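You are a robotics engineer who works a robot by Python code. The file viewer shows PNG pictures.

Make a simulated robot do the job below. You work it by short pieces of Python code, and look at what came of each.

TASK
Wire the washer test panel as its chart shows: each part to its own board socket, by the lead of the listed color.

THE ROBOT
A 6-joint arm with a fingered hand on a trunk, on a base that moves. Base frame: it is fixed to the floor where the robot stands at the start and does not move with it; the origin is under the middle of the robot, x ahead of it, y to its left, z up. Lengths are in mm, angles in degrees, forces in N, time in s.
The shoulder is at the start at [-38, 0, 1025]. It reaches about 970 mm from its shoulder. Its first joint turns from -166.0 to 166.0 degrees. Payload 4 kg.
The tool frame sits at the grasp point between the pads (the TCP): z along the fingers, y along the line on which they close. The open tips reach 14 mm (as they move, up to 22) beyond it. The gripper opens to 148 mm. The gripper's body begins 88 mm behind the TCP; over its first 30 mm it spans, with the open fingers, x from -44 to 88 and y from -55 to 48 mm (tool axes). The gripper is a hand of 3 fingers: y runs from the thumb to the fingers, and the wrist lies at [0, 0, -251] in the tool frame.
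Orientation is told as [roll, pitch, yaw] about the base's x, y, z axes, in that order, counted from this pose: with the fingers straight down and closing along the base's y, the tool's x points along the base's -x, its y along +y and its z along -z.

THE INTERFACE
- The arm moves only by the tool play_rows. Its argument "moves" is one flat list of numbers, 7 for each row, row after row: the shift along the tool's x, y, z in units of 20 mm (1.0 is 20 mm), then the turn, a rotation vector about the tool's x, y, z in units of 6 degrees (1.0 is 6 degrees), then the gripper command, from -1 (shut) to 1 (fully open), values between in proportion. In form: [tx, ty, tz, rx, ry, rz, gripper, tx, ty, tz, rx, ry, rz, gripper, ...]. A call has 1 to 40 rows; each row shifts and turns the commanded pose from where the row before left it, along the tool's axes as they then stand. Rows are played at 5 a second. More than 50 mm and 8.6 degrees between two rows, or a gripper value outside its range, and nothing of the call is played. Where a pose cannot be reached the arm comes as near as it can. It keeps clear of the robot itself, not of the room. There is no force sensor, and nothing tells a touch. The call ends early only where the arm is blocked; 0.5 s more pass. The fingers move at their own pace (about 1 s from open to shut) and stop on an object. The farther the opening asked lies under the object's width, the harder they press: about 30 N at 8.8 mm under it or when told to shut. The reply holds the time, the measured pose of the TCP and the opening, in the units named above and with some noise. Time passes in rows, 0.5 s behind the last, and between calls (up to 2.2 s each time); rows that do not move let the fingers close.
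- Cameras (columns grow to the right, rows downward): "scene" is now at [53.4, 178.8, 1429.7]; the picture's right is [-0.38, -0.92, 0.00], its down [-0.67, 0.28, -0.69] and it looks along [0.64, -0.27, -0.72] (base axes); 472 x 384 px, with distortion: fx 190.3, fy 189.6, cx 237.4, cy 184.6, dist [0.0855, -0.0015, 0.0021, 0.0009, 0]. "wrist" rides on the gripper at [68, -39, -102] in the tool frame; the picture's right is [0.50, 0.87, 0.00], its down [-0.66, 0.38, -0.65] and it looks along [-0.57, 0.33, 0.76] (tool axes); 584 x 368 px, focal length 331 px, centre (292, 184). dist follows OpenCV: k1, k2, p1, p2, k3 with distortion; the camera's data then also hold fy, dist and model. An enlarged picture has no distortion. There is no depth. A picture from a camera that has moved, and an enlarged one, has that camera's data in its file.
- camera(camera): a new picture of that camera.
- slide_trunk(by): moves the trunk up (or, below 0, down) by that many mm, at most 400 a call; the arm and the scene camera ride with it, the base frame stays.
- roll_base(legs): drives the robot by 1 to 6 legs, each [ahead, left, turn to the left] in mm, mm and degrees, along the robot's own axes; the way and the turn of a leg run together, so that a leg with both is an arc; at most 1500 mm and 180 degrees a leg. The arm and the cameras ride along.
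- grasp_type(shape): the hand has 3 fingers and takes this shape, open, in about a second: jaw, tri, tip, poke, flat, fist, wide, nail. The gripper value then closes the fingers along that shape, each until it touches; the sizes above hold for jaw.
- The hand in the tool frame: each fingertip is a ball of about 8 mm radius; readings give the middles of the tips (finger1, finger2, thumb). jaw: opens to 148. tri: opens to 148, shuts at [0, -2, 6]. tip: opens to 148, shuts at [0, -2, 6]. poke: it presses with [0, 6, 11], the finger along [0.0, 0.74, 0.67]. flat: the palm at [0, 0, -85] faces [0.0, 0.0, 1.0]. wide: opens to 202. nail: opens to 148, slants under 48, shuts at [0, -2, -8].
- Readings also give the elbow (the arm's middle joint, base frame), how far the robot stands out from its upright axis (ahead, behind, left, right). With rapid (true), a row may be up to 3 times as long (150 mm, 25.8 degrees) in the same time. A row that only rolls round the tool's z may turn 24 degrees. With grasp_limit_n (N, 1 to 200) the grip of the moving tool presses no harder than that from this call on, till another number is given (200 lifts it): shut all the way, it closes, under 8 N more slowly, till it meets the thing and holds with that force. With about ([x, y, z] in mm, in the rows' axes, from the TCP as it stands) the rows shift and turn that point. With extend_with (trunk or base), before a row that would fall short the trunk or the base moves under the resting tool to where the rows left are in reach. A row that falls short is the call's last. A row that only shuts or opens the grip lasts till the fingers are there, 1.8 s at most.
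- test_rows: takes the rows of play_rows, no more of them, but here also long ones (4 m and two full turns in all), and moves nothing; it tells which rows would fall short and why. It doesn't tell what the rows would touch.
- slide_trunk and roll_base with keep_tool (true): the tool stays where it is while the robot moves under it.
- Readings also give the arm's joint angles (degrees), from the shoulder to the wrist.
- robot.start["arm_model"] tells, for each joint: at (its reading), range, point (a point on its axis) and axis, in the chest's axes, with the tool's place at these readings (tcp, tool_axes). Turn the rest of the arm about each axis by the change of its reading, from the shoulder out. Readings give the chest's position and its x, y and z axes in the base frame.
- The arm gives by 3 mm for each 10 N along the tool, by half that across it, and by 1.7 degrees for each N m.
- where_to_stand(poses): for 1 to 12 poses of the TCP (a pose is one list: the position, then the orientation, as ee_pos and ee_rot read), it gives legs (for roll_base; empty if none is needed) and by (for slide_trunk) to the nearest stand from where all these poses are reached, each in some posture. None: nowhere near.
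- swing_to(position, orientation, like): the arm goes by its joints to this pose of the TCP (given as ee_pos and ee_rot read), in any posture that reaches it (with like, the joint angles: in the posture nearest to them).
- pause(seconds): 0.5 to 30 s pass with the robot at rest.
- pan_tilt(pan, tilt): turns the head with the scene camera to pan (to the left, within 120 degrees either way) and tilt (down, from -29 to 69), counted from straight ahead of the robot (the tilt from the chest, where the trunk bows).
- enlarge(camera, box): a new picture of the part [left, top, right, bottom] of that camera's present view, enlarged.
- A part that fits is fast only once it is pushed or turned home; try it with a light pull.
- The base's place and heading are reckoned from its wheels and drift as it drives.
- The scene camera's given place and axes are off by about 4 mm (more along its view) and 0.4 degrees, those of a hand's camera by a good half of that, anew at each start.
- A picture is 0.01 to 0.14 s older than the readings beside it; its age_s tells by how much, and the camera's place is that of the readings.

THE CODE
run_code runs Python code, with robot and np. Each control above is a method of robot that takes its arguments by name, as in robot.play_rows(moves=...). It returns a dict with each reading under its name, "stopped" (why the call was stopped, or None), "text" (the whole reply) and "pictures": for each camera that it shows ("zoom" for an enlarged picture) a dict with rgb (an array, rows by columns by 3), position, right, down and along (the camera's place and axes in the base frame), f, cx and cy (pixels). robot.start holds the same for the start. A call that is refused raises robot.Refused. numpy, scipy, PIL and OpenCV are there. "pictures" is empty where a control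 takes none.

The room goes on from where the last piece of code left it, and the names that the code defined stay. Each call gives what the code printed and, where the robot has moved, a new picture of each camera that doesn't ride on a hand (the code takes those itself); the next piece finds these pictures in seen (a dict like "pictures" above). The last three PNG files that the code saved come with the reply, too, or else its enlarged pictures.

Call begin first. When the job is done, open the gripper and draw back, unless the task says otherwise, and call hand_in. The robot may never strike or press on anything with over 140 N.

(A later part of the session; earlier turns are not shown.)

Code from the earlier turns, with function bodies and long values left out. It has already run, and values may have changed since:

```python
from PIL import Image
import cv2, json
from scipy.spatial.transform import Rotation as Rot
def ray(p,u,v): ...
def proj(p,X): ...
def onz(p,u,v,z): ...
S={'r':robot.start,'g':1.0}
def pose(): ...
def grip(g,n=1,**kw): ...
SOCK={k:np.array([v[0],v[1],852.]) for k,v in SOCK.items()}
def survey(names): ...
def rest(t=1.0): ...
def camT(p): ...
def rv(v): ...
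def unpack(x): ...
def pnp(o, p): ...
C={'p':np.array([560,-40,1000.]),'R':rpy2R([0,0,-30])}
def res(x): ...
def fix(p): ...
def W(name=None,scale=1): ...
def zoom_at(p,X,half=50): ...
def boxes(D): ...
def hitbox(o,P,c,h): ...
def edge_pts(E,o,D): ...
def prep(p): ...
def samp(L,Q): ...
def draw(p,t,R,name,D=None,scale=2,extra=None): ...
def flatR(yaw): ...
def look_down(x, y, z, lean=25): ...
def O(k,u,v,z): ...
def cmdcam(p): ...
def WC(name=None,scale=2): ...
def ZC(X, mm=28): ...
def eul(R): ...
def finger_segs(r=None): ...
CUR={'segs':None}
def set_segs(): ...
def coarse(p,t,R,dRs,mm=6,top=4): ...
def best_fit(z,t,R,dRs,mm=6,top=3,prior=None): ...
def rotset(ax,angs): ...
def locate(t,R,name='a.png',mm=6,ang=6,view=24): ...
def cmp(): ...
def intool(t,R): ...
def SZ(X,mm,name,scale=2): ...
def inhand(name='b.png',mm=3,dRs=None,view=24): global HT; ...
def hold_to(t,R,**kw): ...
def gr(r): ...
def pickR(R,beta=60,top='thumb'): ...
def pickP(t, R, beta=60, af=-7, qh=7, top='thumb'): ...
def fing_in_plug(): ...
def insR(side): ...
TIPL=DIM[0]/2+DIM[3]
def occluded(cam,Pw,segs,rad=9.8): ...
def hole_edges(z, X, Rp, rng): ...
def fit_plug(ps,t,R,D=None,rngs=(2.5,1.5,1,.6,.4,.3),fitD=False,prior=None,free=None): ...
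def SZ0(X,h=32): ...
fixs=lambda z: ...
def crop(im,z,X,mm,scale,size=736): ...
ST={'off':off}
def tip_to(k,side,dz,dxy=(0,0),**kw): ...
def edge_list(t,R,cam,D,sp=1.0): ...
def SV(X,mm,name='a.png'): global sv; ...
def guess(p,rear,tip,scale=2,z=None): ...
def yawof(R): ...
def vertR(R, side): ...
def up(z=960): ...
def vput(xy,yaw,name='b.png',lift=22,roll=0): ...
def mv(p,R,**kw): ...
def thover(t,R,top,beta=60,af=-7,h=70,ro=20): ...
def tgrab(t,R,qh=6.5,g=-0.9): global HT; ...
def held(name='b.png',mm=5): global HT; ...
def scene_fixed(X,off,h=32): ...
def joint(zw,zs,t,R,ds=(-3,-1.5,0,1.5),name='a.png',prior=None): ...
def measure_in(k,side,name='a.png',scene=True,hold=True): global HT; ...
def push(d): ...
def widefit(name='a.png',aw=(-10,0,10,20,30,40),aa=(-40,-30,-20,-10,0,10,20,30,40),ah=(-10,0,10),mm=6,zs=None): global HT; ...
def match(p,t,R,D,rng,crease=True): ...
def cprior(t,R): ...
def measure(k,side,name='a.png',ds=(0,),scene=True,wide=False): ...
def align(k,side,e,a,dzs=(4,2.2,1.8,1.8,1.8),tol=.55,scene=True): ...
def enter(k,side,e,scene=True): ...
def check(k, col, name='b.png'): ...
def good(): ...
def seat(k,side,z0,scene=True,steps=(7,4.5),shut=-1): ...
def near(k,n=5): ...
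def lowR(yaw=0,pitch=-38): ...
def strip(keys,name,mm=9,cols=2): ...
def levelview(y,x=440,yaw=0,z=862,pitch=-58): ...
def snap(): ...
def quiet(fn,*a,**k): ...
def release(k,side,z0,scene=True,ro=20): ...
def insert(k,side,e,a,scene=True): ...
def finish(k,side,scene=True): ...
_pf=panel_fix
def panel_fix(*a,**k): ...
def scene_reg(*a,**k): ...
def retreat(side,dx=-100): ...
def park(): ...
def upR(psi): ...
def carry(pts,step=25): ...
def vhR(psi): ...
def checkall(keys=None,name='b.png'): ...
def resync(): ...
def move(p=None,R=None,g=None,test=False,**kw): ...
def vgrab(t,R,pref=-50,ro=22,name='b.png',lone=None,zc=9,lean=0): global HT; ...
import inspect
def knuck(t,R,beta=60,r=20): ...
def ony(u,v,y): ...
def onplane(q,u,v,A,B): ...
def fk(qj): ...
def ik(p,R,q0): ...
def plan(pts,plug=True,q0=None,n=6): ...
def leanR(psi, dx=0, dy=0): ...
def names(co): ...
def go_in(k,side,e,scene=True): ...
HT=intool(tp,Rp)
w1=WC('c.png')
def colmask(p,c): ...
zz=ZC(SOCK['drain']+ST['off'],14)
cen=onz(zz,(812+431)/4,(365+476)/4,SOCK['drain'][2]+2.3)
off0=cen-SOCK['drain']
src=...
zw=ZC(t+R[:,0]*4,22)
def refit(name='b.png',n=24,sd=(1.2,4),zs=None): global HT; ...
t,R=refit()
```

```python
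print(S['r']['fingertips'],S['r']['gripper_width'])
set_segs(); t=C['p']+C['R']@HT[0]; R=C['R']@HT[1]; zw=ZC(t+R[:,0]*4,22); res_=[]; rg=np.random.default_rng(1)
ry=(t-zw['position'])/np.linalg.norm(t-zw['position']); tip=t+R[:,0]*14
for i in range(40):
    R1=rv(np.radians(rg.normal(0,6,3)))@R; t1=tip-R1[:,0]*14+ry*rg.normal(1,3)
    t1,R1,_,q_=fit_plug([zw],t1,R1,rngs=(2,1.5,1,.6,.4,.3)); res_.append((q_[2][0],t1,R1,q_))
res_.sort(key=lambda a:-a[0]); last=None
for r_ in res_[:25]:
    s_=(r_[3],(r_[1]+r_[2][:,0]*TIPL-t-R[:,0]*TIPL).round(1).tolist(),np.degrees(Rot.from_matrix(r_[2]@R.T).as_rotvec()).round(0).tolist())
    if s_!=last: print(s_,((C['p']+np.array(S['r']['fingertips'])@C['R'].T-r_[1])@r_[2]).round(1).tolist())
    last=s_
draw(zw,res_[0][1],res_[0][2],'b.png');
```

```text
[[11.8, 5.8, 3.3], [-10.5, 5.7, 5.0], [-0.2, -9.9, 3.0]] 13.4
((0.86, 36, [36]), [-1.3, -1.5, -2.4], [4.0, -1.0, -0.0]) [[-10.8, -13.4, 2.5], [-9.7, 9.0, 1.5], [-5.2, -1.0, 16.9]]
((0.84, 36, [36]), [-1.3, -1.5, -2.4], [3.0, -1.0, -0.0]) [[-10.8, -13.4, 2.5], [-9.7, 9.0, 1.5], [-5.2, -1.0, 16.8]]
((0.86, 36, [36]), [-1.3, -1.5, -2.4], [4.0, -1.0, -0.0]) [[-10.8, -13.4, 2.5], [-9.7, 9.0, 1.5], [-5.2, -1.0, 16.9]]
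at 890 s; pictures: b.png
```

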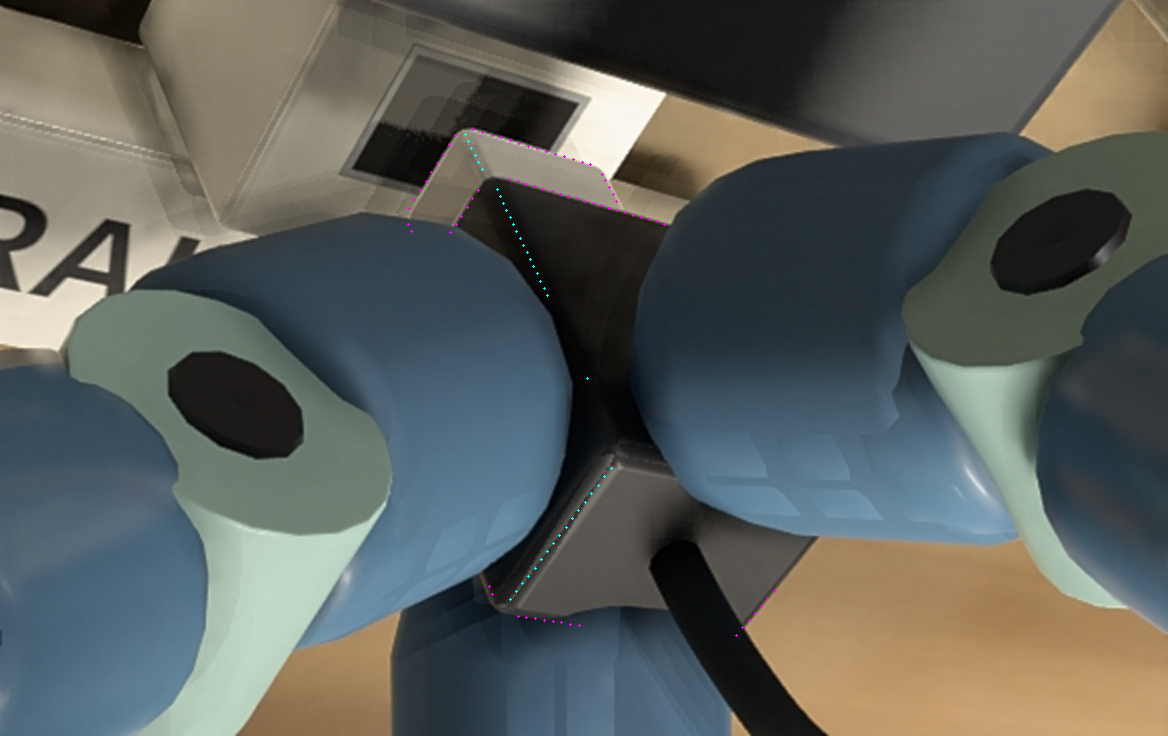

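```python
H2=intool(res_[0][1],res_[0][2]); t2,R2=res_[0][1],res_[0][2]
e2=t2+R2[:,0]*TIPL-SOCK['drain']-ST['off']; print(e2)
def mouth(k,name,mm=11):
    zz=ZC(SOCK[k]+ST['off']+[0,0,2],mm); return cv2.resize(zz['rgb'],None,fx=1,fy=1)
move(C['p']+[-e2[0],-e2[1],0]); rest(.3); move(C['p']+[0,0,1-e2[2]]); rest(.5); ims_=[mouth('drain',0)]
for i in range(3):
    move(C['p']+[0,0,-1]); rest(.5); ims_.append(mouth('drain',0))
Image.fromarray(np.vstack([np.hstack(ims_[:2]),np.hstack(ims_[2:])])).save('a.png')
print(panel_fix(near('drain',7),ST['off'],ref='drain'))
```

```text
[-1.12 -2.06  3.49]
Traceback (most recent call last):
  File "code155", line 5, in <module>
    move(C['p']+[-e2[0],-e2[1],0]); rest(.3); move(C['p']+[0,0,1-e2[2]]); rest(.5); ims_=[mouth('drain',0)]
                                    ~~~~^^^^
  File "code12", line 63, in rest
    def rest(t=1.0): return upd(robot.pause(seconds=t))
                                ~~~~~~~~~~~^^^^^^^^^^^
Refused: 0.3 is not a number from 0.5 to 30
at 890 s; pictures: scene
```

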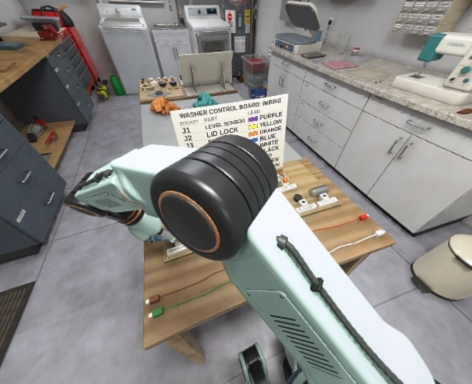

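```python
move(C['p']+[0,0,1-e2[2]]); rest(.5); ims_=[mouth('drain',0)]
for i in range(3):
    move(C['p']+[0,0,-1]); rest(.5); ims_.append(mouth('drain',0))
Image.fromarray(np.vstack([np.hstack(ims_[:2]),np.hstack(ims_[2:])])).save('a.png')
CUR['plug']=(C['p']+C['R']@H2[0],C['R']@H2[1])
print(panel_fix(near('drain',7),ST['off'],ref='drain'))
```

```text
off [ 1.  -0.   5.5] {'drain': 22, 'J7': 26, 'J8': 56, 'J9': 55} [ 1.   -0.    5.51]
at 895 s; pictures: scene, a.png
```

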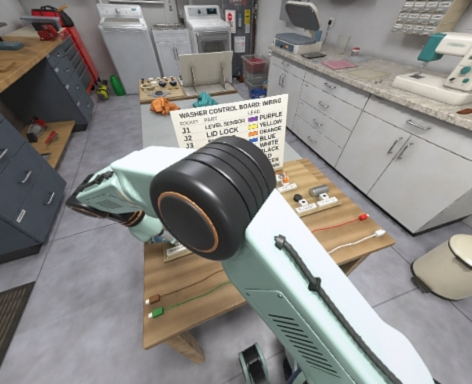

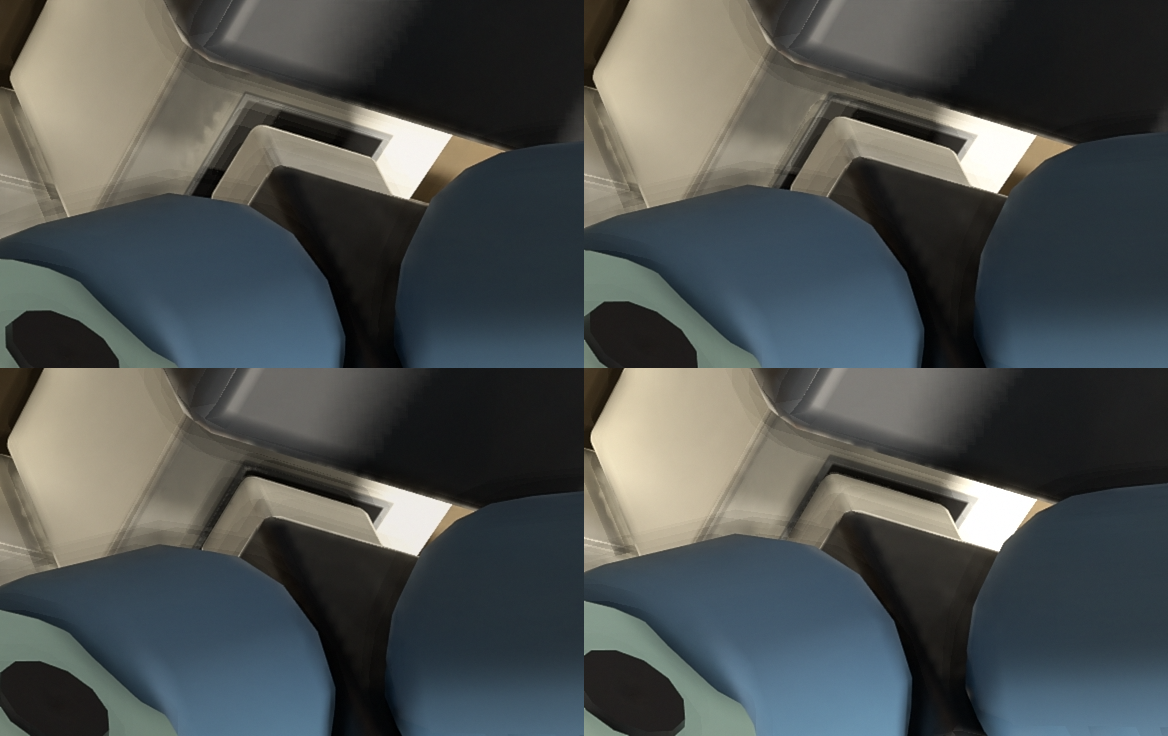

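```python
def on_plane(k,side,H,dz=0,name='a.png'):
    global HT
    set_segs(); t=C['p']+C['R']@H[0]; R=C['R']@H[1]; zw=ZC(t+R[:,0]*4,22); CUR['plug']=(t,R)
    ST['off']=panel_fix(near(k,7),ST['off'],ref=k); X=SOCK[k]+ST['off']
    pr=lambda t,R: np.array([(t+R[:,0]*TIPL-X)[2]-dz])/.05
    ry=(t-zw['position'])/np.linalg.norm(t-zw['position']); res=[]
    for d in (-.8,0,.8):
        t0=t+[0,0,d]; t0=t0+ry*(dz-(t0+R[:,0]*TIPL-X)[2])/ry[2]
        t1,R1,_,q=fit_plug([zw],t0,R,rngs=(1.2,1,.6,.4,.3),prior=pr); res.append((q[1],t1,R1,q))
    res.sort(key=lambda a:-a[0]); _,t,R,q=res[0]; HT=intool(t,R); draw(zw,t,R,name)
    e=t+R[:,0]*TIPL-X; a=np.degrees(Rot.from_matrix(R@insR(side).T).as_rotvec()); print('ON',e,a,q,fing_in_plug()); return e,a
e,a=on_plane('drain',1,H2,dz=-.2)
```

```text
off [ 1.  -0.   5.5] {'drain': 23, 'J7': 27, 'J8': 56, 'J9': 55} ON [ 0.18  0.36 -0.2 ] [-1.95 -0.97  0.7 ] (0.67, 26, [26]) [[-8.5, -12.1, 0.3], [-7.3, 10.2, -0.2], [-2.3, -0.5, 13.6]]
at 895 s; pictures: a.png
```

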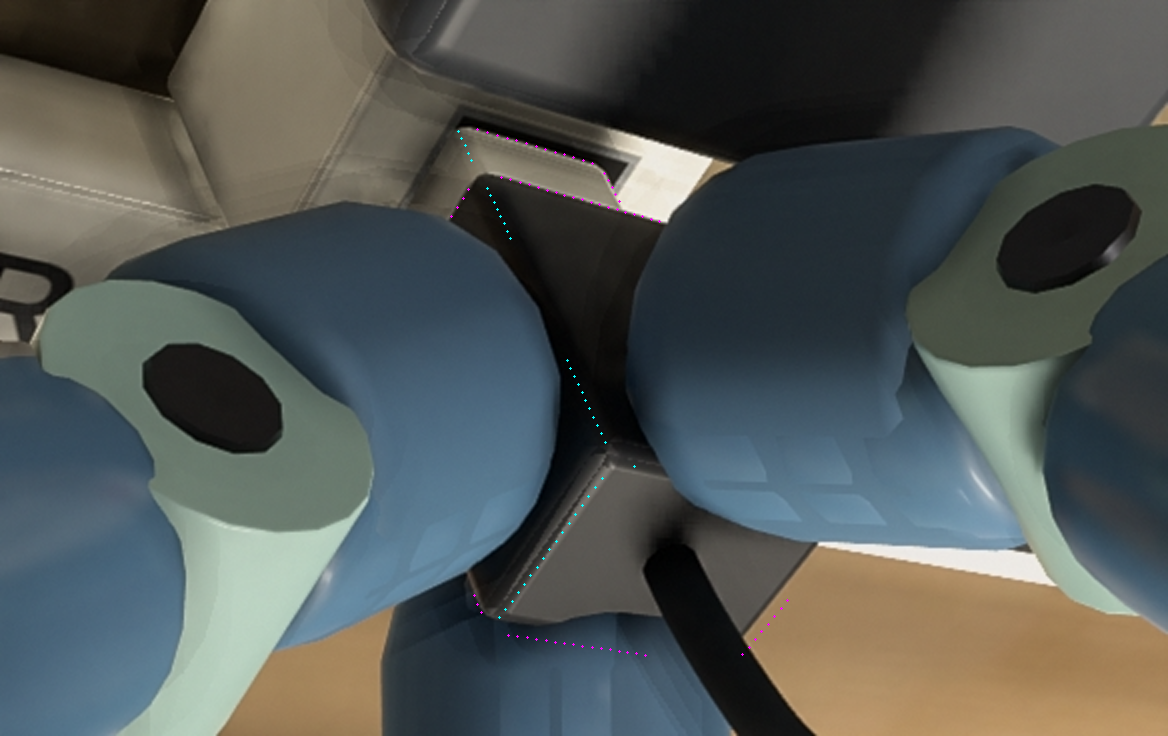

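```python
move(C['p']+[-.1,-.25,-2],n=2); rest(.5); e=measure_in('drain',1,'b.png',scene=False); ST['z0']=5.3
grip(-1,2)
for d in (5,4):
    push(d); e=measure_in('drain',1,'a.png',scene=False); print('give',ST['z0']-ST['off'][2])
WC('c.png');
```

```text
off [1.3 0.1 5.3] {'drain': 21, 'J7': 30, 'J8': 56, 'J9': 55} IN [ 0.27 -0.09 -3.81] TILT [ 0.38  0.77 -0.67] (0.55, 16, [16]) [[-10.6, -10.6, 1.9], [-8.7, 11.7, 0.8], [-3.5, 1.1, 14.6]]
  off [1.8 1.2 3.2] {'J7': 33, 'J8': 56, 'J9': 54} IN [-0.08 -0.02 -4.72] TILT [ 0.13  0.25 -0.05] (0.66, 21, [21]) [[-8.5, -10.8, 0.5], [-6.8, 11.5, -0.4], [-2.4, 0.8, 12.8]]
give 2.149632607008333
  off [2.1 2.2 0.7] {'J7': 42, 'J8': 55, 'J9': 55} IN [-0.13  0.02 -5.03] TILT [ 0.31 -0.86 -0.07] (0.5, 17, [17]) [[-6.8, -10.2, -2.1], [-5.8, 11.2, -1.4], [-1.1, 0.7, 11.9]]
give 4.590378303944926
at 899 s; pictures: scene, b.png, a.png, c.png
```

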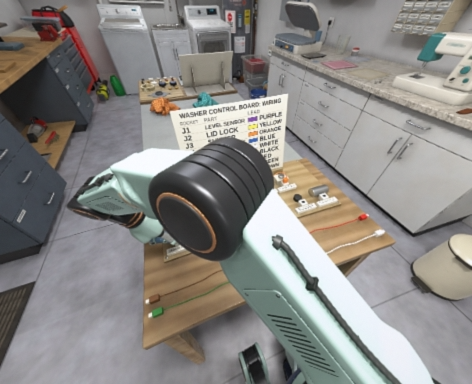

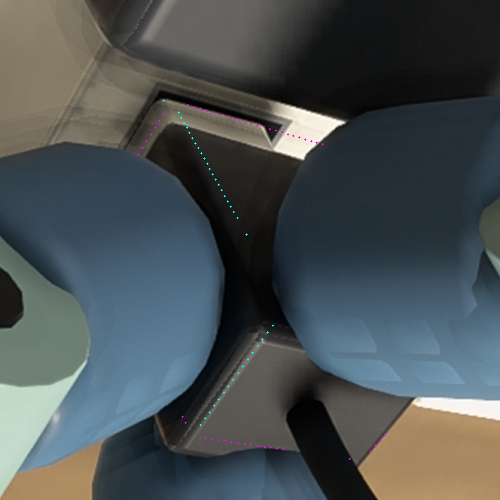

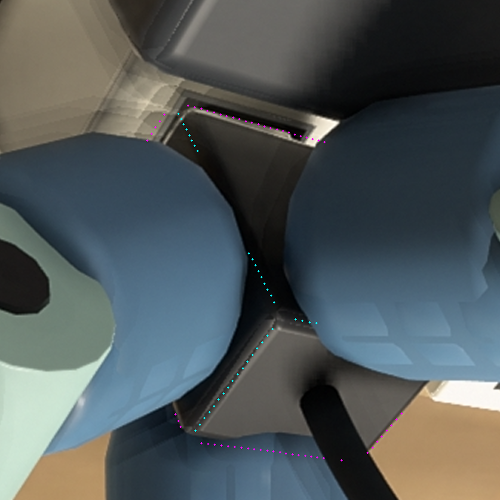

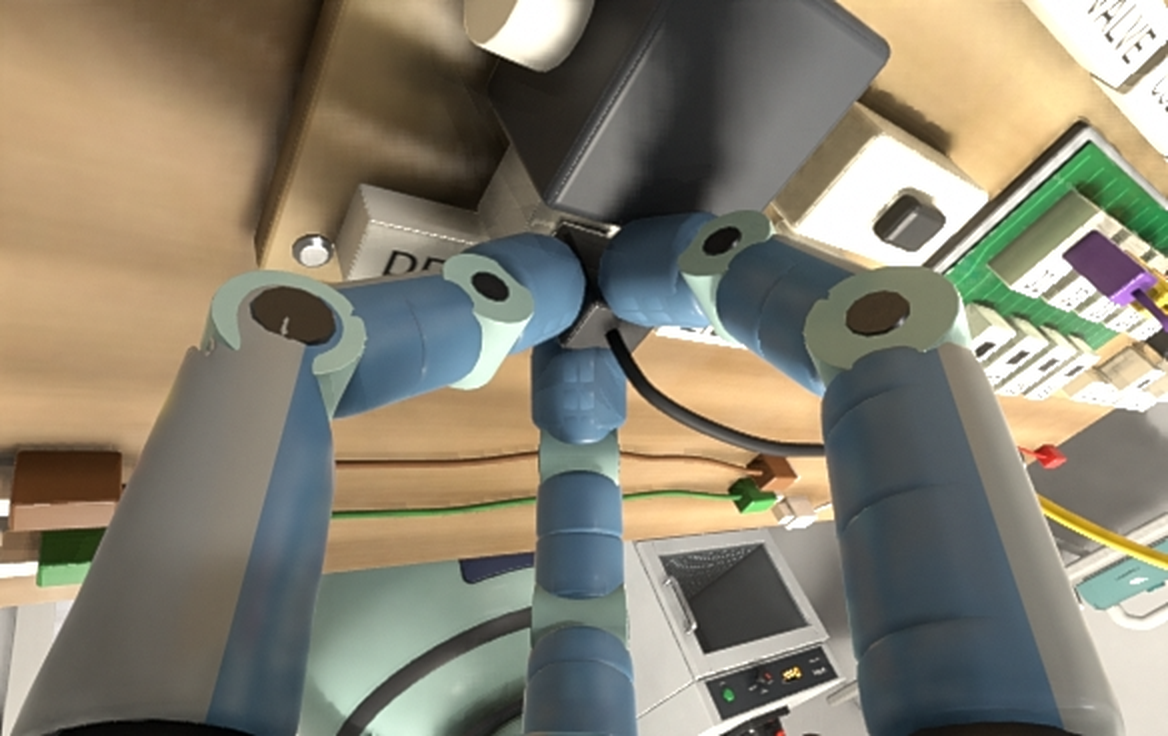

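```python
def give(n=3):
    v=[]
    for i in range(n): rest(.5); v.append(pose()[0]-C['p'])
    return np.mean(v,0).round(1)
print(give()); ims_=[mouth('drain',0,13)]
for d in (2,2,1.5):
    move(C['p']+[0,0,-d],n=2); print(give(2)); ims_.append(mouth('drain',0,13))
Image.fromarray(np.vstack([np.hstack(ims_[:2]),np.hstack(ims_[2:])])).save('a.png'); WC('c.png');
```

```text
[-2.2  1.7  0.8]
[-0.5  3.1  0. ]
[-1.6  3.7  2.1]
[-1.4  3.6  3.5]
at 906 s; pictures: scene, a.png, c.png
```

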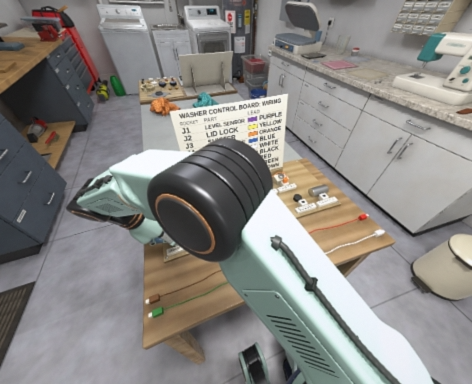

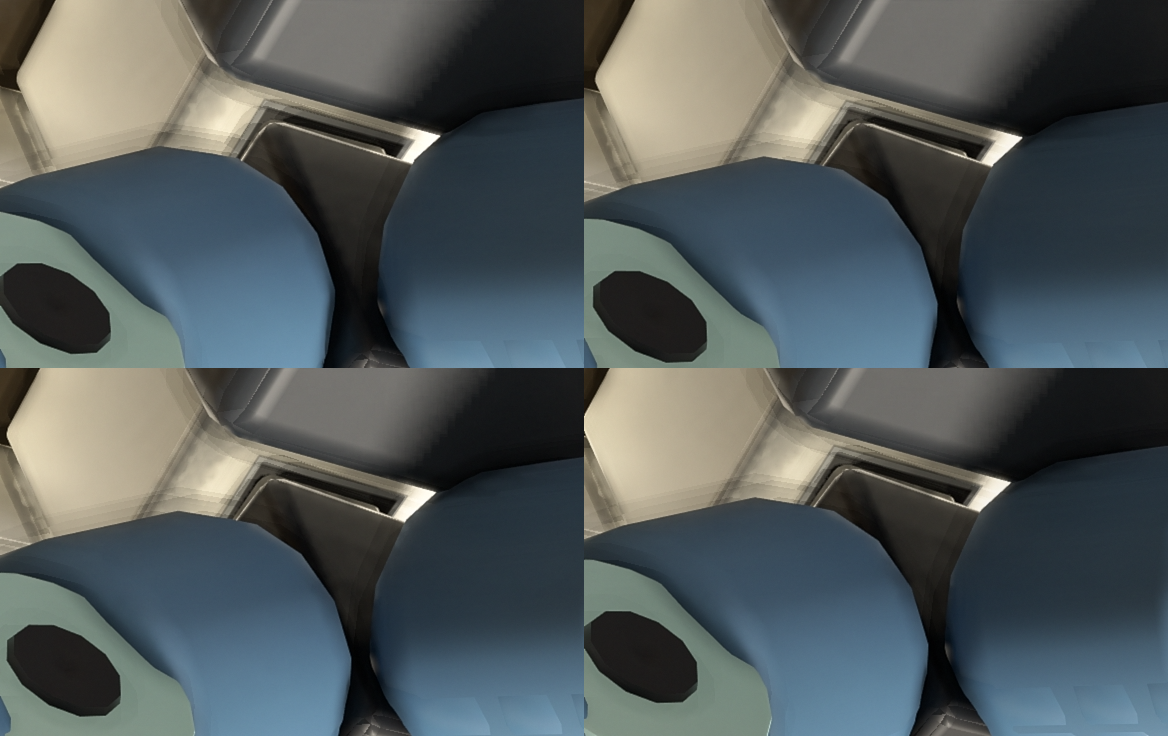

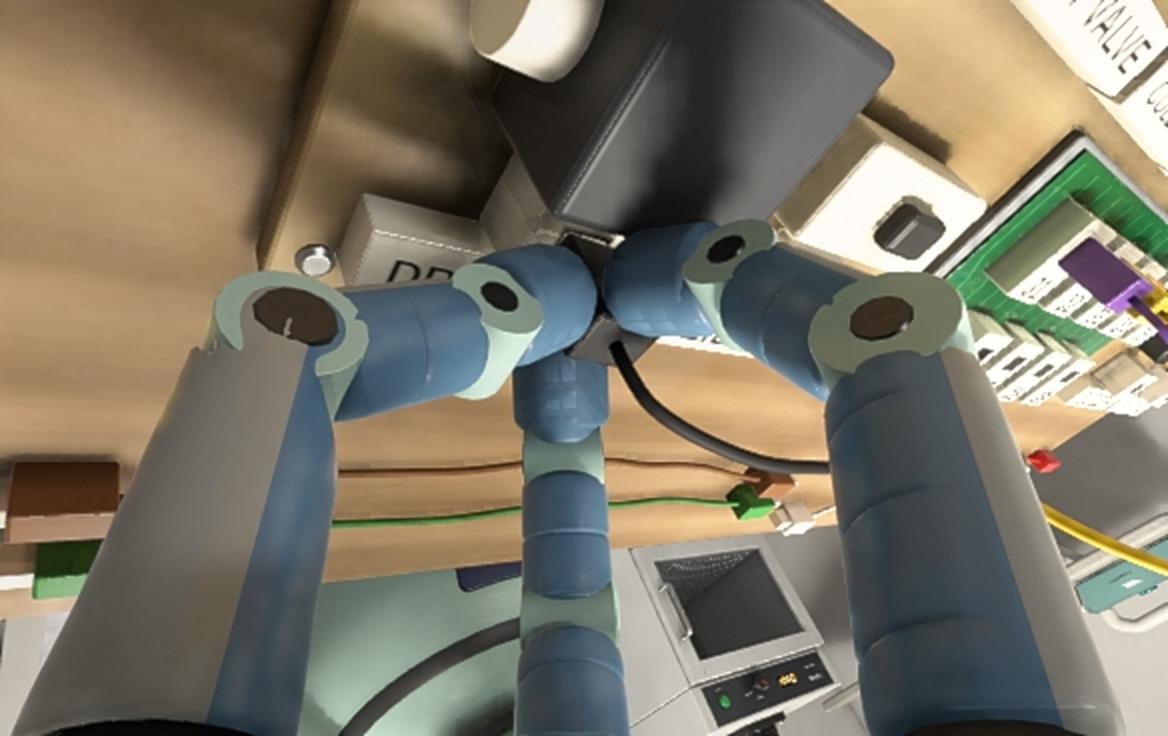

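```python
move(C['p']+[0,0,7],n=4); print(give(2)); ims_=[mouth('drain',0,13)]
move(C['p']+[0,0,1.5],n=2); print(give(2)); ims_.append(mouth('drain',0,13))
grip(gr(20)); print(give(2)); ims_.append(mouth('drain',0,13))
ST['off']=np.array([1.,0,5.3]); e=measure_in('drain',1,'b.png',scene=False); ims_.append(mouth('drain',0,24))
Image.fromarray(np.vstack([np.hstack(ims_[:2]),np.hstack(ims_[2:])])).save('a.png')
```

```text
[-1.6  3.  -2.9]
[-0.7  3.2 -4.2]
[-2.4  2.1 -2.9]
  off [ 2.7 -1.   4.6] {'J8': 44, 'J9': 53} IN [-0.22  0.08 -5.71] TILT [-0.74 -1.67  0.34] (0.42, 17, [17]) [[-8.1, -11.8, -0.5], [-5.0, 16.6, 2.6], [-1.4, 1.0, 17.5]]
at 918 s; pictures: scene, b.png, a.png
```

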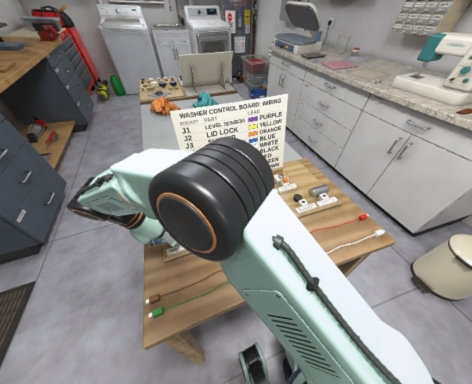

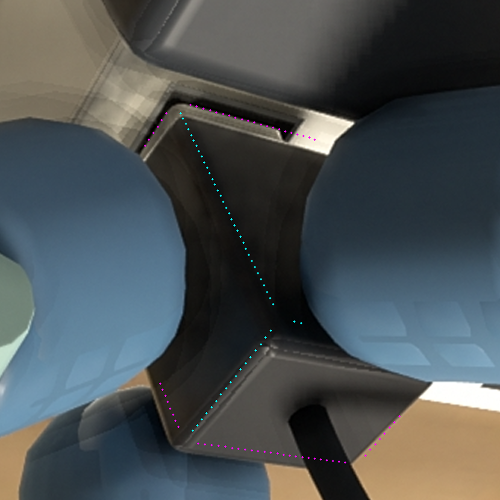

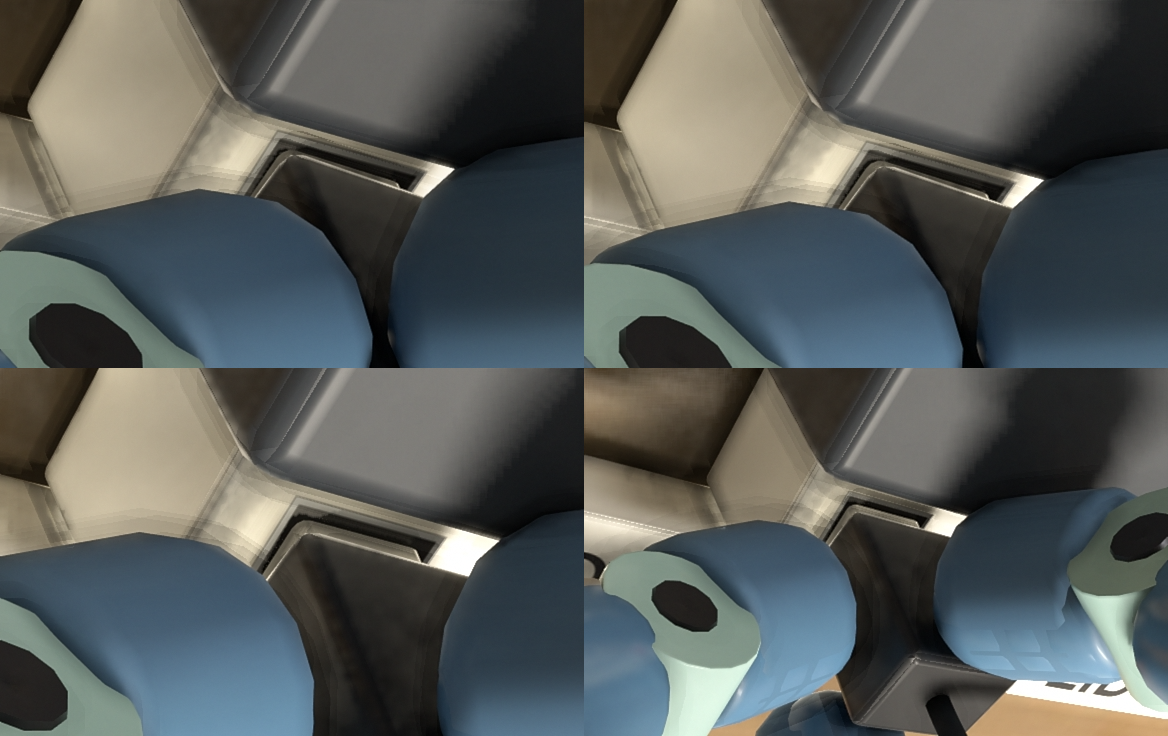

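```python
move(C['p']+[0,0,8],n=4); grip(gr(23)); g1=give(3); print(g1,S['r']['fingertips']); wa=WC('a.png'); wa['position']=wa['position']+g1
move(C['p']+[-10,25,50],step=10); g2=give(3); wb=WC('b.png'); wb['position']=wb['position']+g2; print(g2)
```

```text
[-0.4  1.  -6. ] [[18.6, 11.9, 5.7], [-19.8, 10.8, 6.1], [-0.2, -22.5, 6.5]]
[-0.7  0.3 -5.4]
at 927 s; pictures: scene, a.png, b.png
```

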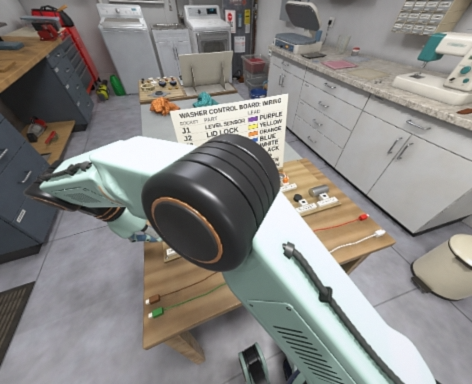

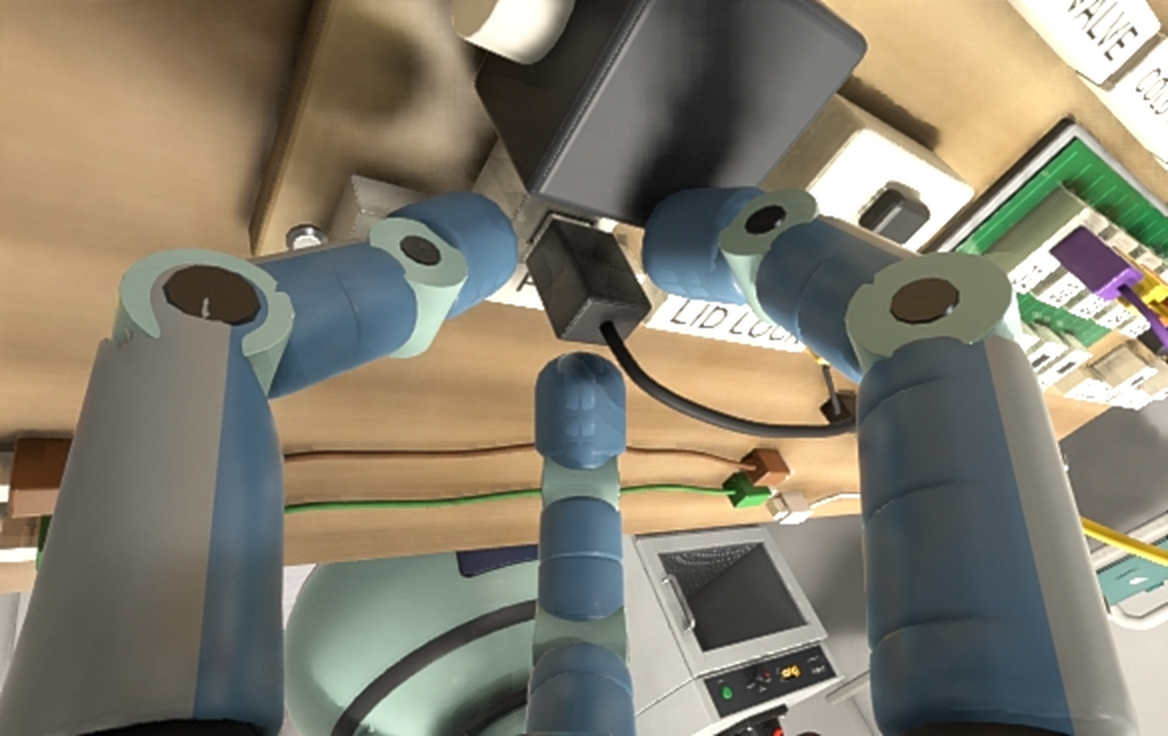

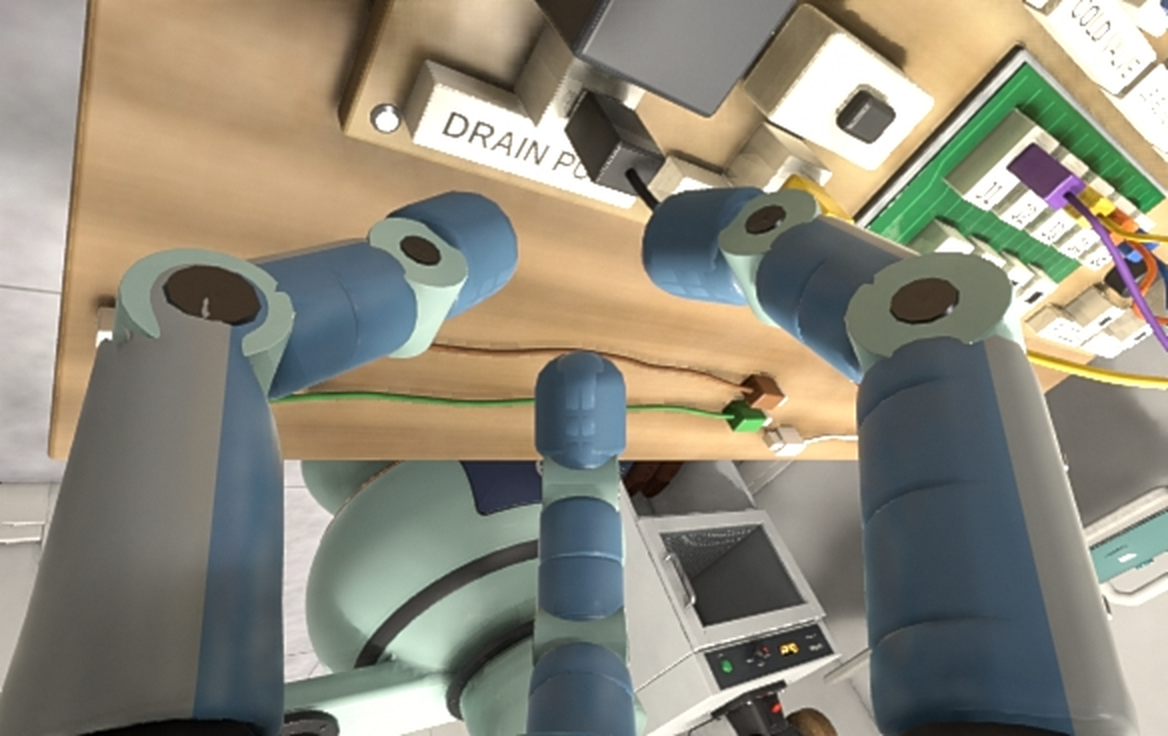

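```python
def trian(vs):
    A=np.zeros((3,3)); b_=np.zeros(3)
    for p_,u,v in vs:
        o_,d_=ray(p_,u,v); M=np.eye(3)-np.outer(d_,d_); A+=M; b_+=M@o_
    X=np.linalg.solve(A,b_); return X,[(proj(p_,X)-[u,v]).round(1) for p_,u,v in vs]
w1s=dict(w1); w1s['position']=w1['position']+[-.5,.5,-4.5]
print(trian([(wa,531/2,195/2),(wb,577/2,54/2),(w1s,777/2,601/2)]))
print(SOCK['drain'],proj(w1s,SOCK['drain'])*2)
```

```text
(array([633.46, 274.66, 871.22]), [array([ 3. , -0.2]), array([-0.6,  0.1]), array([ 1.1, -0.6])])
[617.74 251.61 854.81] [709.89 523.66]
at 927 s; pictures: none, as the robot has not moved
```

```python
def standP(t,psi,af=-5.5,qh=7.5,beta=60):
    Rv=upR(psi); a_,h_=Rv[:,0],Rv[:,2]; b_=np.radians(beta)
    z_=np.sin(b_)*a_-np.cos(b_)*h_; u_=np.cos(b_)*a_+np.sin(b_)*h_; Rt=np.array([np.cross(-u_,z_),-u_,z_]).T
    return t+a_*(af+7.05*np.cos(b_))+h_*qh-5.5*z_,Rt
tp=SOCK['drain']+[0,0,TIPL-4]+[.5,0,5]
P,Rt=standP(tp,180); plan([(C['p']+[-30,0,15],C['R']),(P-60*Rt[:,2],Rt),(P,Rt)],plug=False)
mv(C['p']+[-30,0,15],C['R']); mv(P-60*Rt[:,2],Rt,g=gr(23)); mv(P-30*Rt[:,2],Rt,step=10); print(give(2))
ST['col']='black'; set_segs(); zw=ZC(tp,24)
t,R,q_=best_fit(zw,tp,insR(1),[np.eye(3)],6); draw(zw,t,R,'a.png'); print(t-SOCK['drain'],np.degrees(Rot.from_matrix(R@insR(1).T).as_rotvec()),q_); WC('b.png');
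```

```text
[579. 285. 955.] [-45.  27.  82. -25.  82. 142.] margin 30 err 0.0
[578. 252. 936.] [-43.   6. 123. -57.  32.  87.] margin 24 err 0.0
[608. 252. 884.] [-39.  14. 121. -67.  27.  96.] margin 24 err 0.0
[ 0.8  2.7 -4.2]
[ 1.86 -4.97 18.53] [ 1.13 -2.62  0.4 ] (0.93, 71, [71])
at 932 s; pictures: scene, a.png, b.png
```

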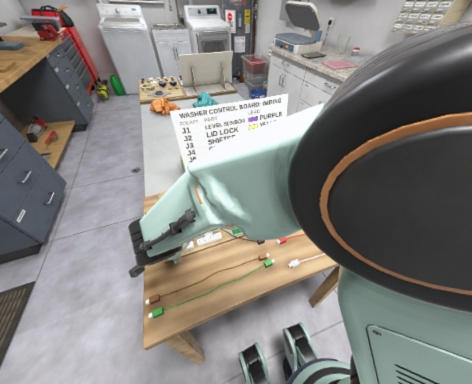

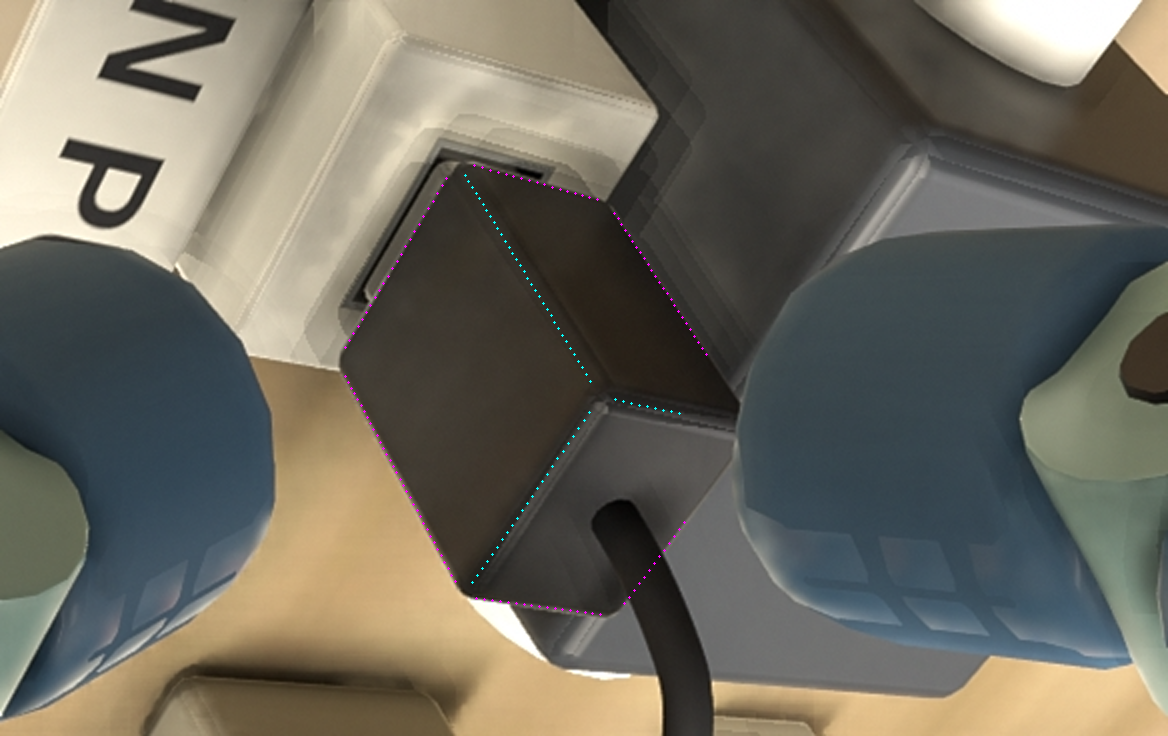

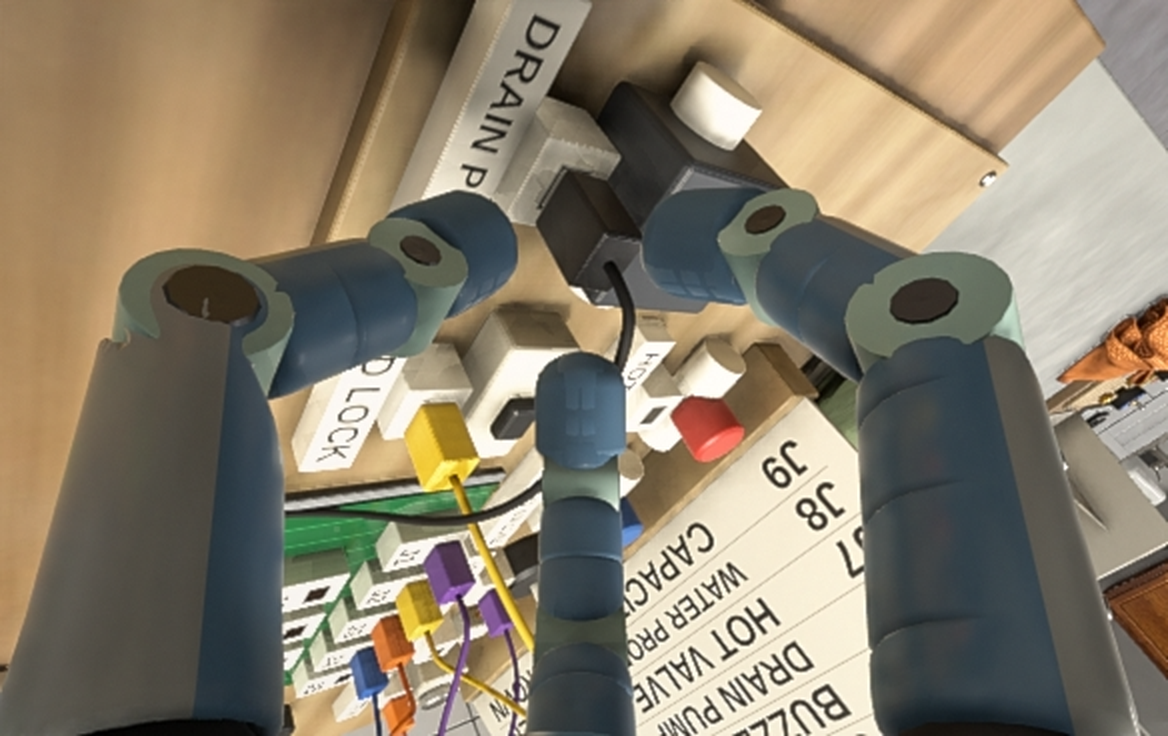

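```python
tp=SOCK['drain']+[0,-2.8,21.5]; P,Rt=standP(tp,180)
mv(P-14*Rt[:,2],Rt,step=6); rest(.5); a1=WC()['rgb']; mv(P,Rt,step=5,g=gr(22.5)); print(give(2)); a2=WC()['rgb']
Image.fromarray(np.vstack([a1,a2])).resize((876,1104),Image.BICUBIC).save('b.png')
HT=intool(tp,insR(1)); set_segs(); zw=ZC(tp,24)
t,R,q_=best_fit(zw,tp,insR(1),[np.eye(3)],4); draw(zw,t,R,'a.png'); print(t-SOCK['drain'],np.degrees(Rot.from_matrix(R@insR(1).T).as_rotvec()),q_, fing_in_plug())
```

```text
[-0.6  2.2 -4.3]
[ 2.34 -4.44 20.08] [ 1.76 -2.36  0.77] (0.88, 61, [61]) [[-6.7, -1.8, 18.8], [-6.9, -2.1, -19.8], [10.1, 26.5, -0.2]]
at 938 s; pictures: scene, b.png, a.png
```

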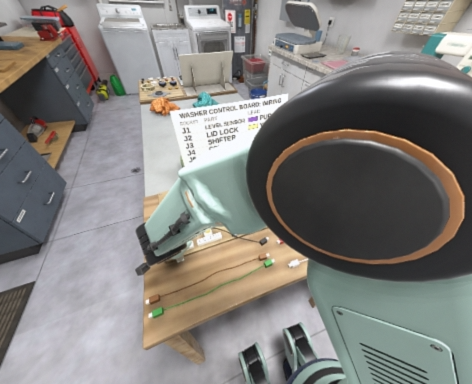

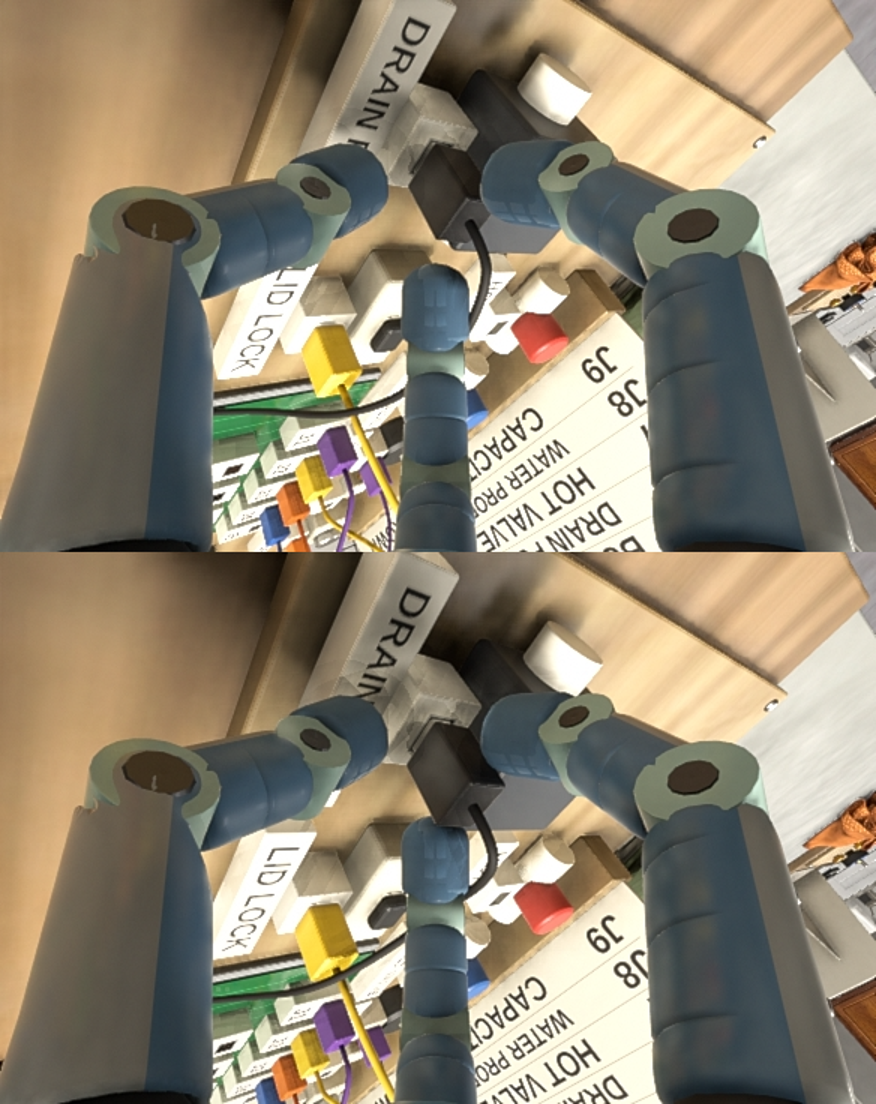

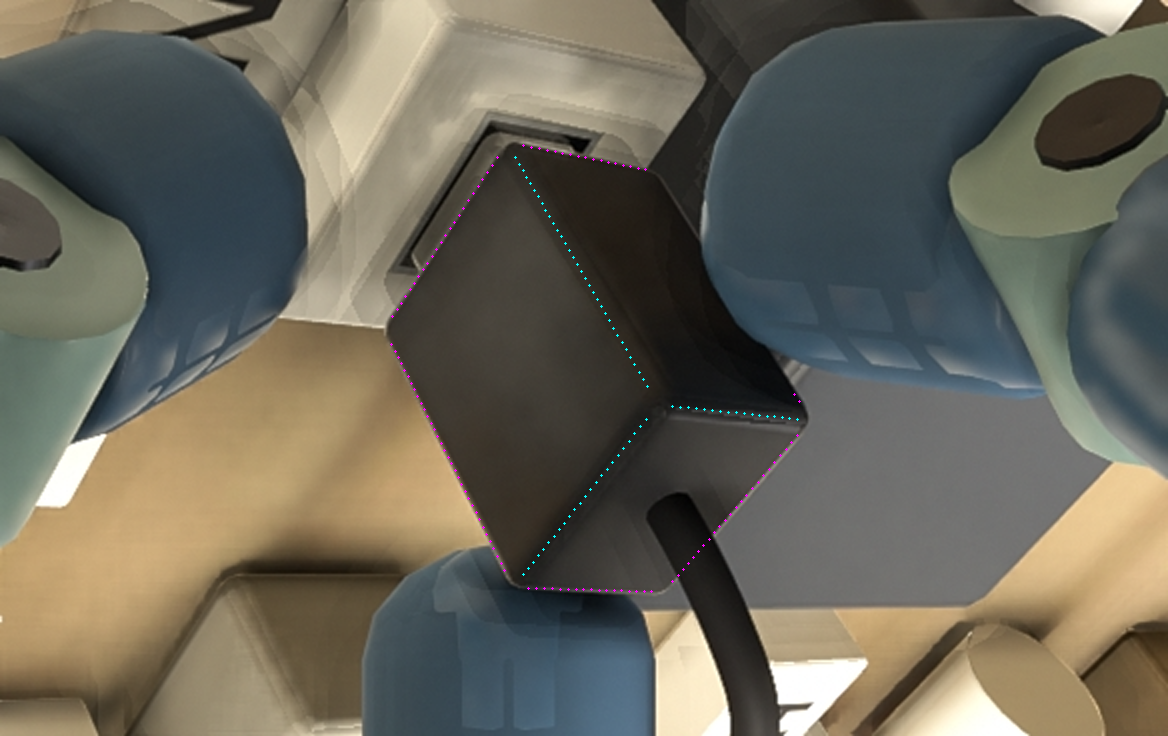

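```python
move(C['p']+[.7,0,.5]); tp=SOCK['drain']+[.8,-2.9,22.]; HT=intool(tp,insR(1))
grip(-.91); grip(-1,2); g0=give(3); print(g0,fing_in_plug()); ST['off']=np.array([.8,-2.9,4.5]); ims_=[mouth('drain',0,16)]
for d in (4,3,2):
    move(C['p']+[0,0,-d],n=2); print(give(2)-g0); ims_.append(mouth('drain',0,16))
Image.fromarray(np.vstack([np.hstack(ims_[:2]),np.hstack(ims_[2:])])).save('a.png'); WC('c.png');
```

```text
[-0.1  2.  -5.7] [[-5.1, 3.5, 13.1], [-4.6, 3.0, -13.6], [-2.7, 14.9, -0.6]]
[0.6 0.  2.3]
[-0.9  1.1  3.2]
[0.3 0.7 5.3]
at 950 s; pictures: scene, a.png, c.png
```

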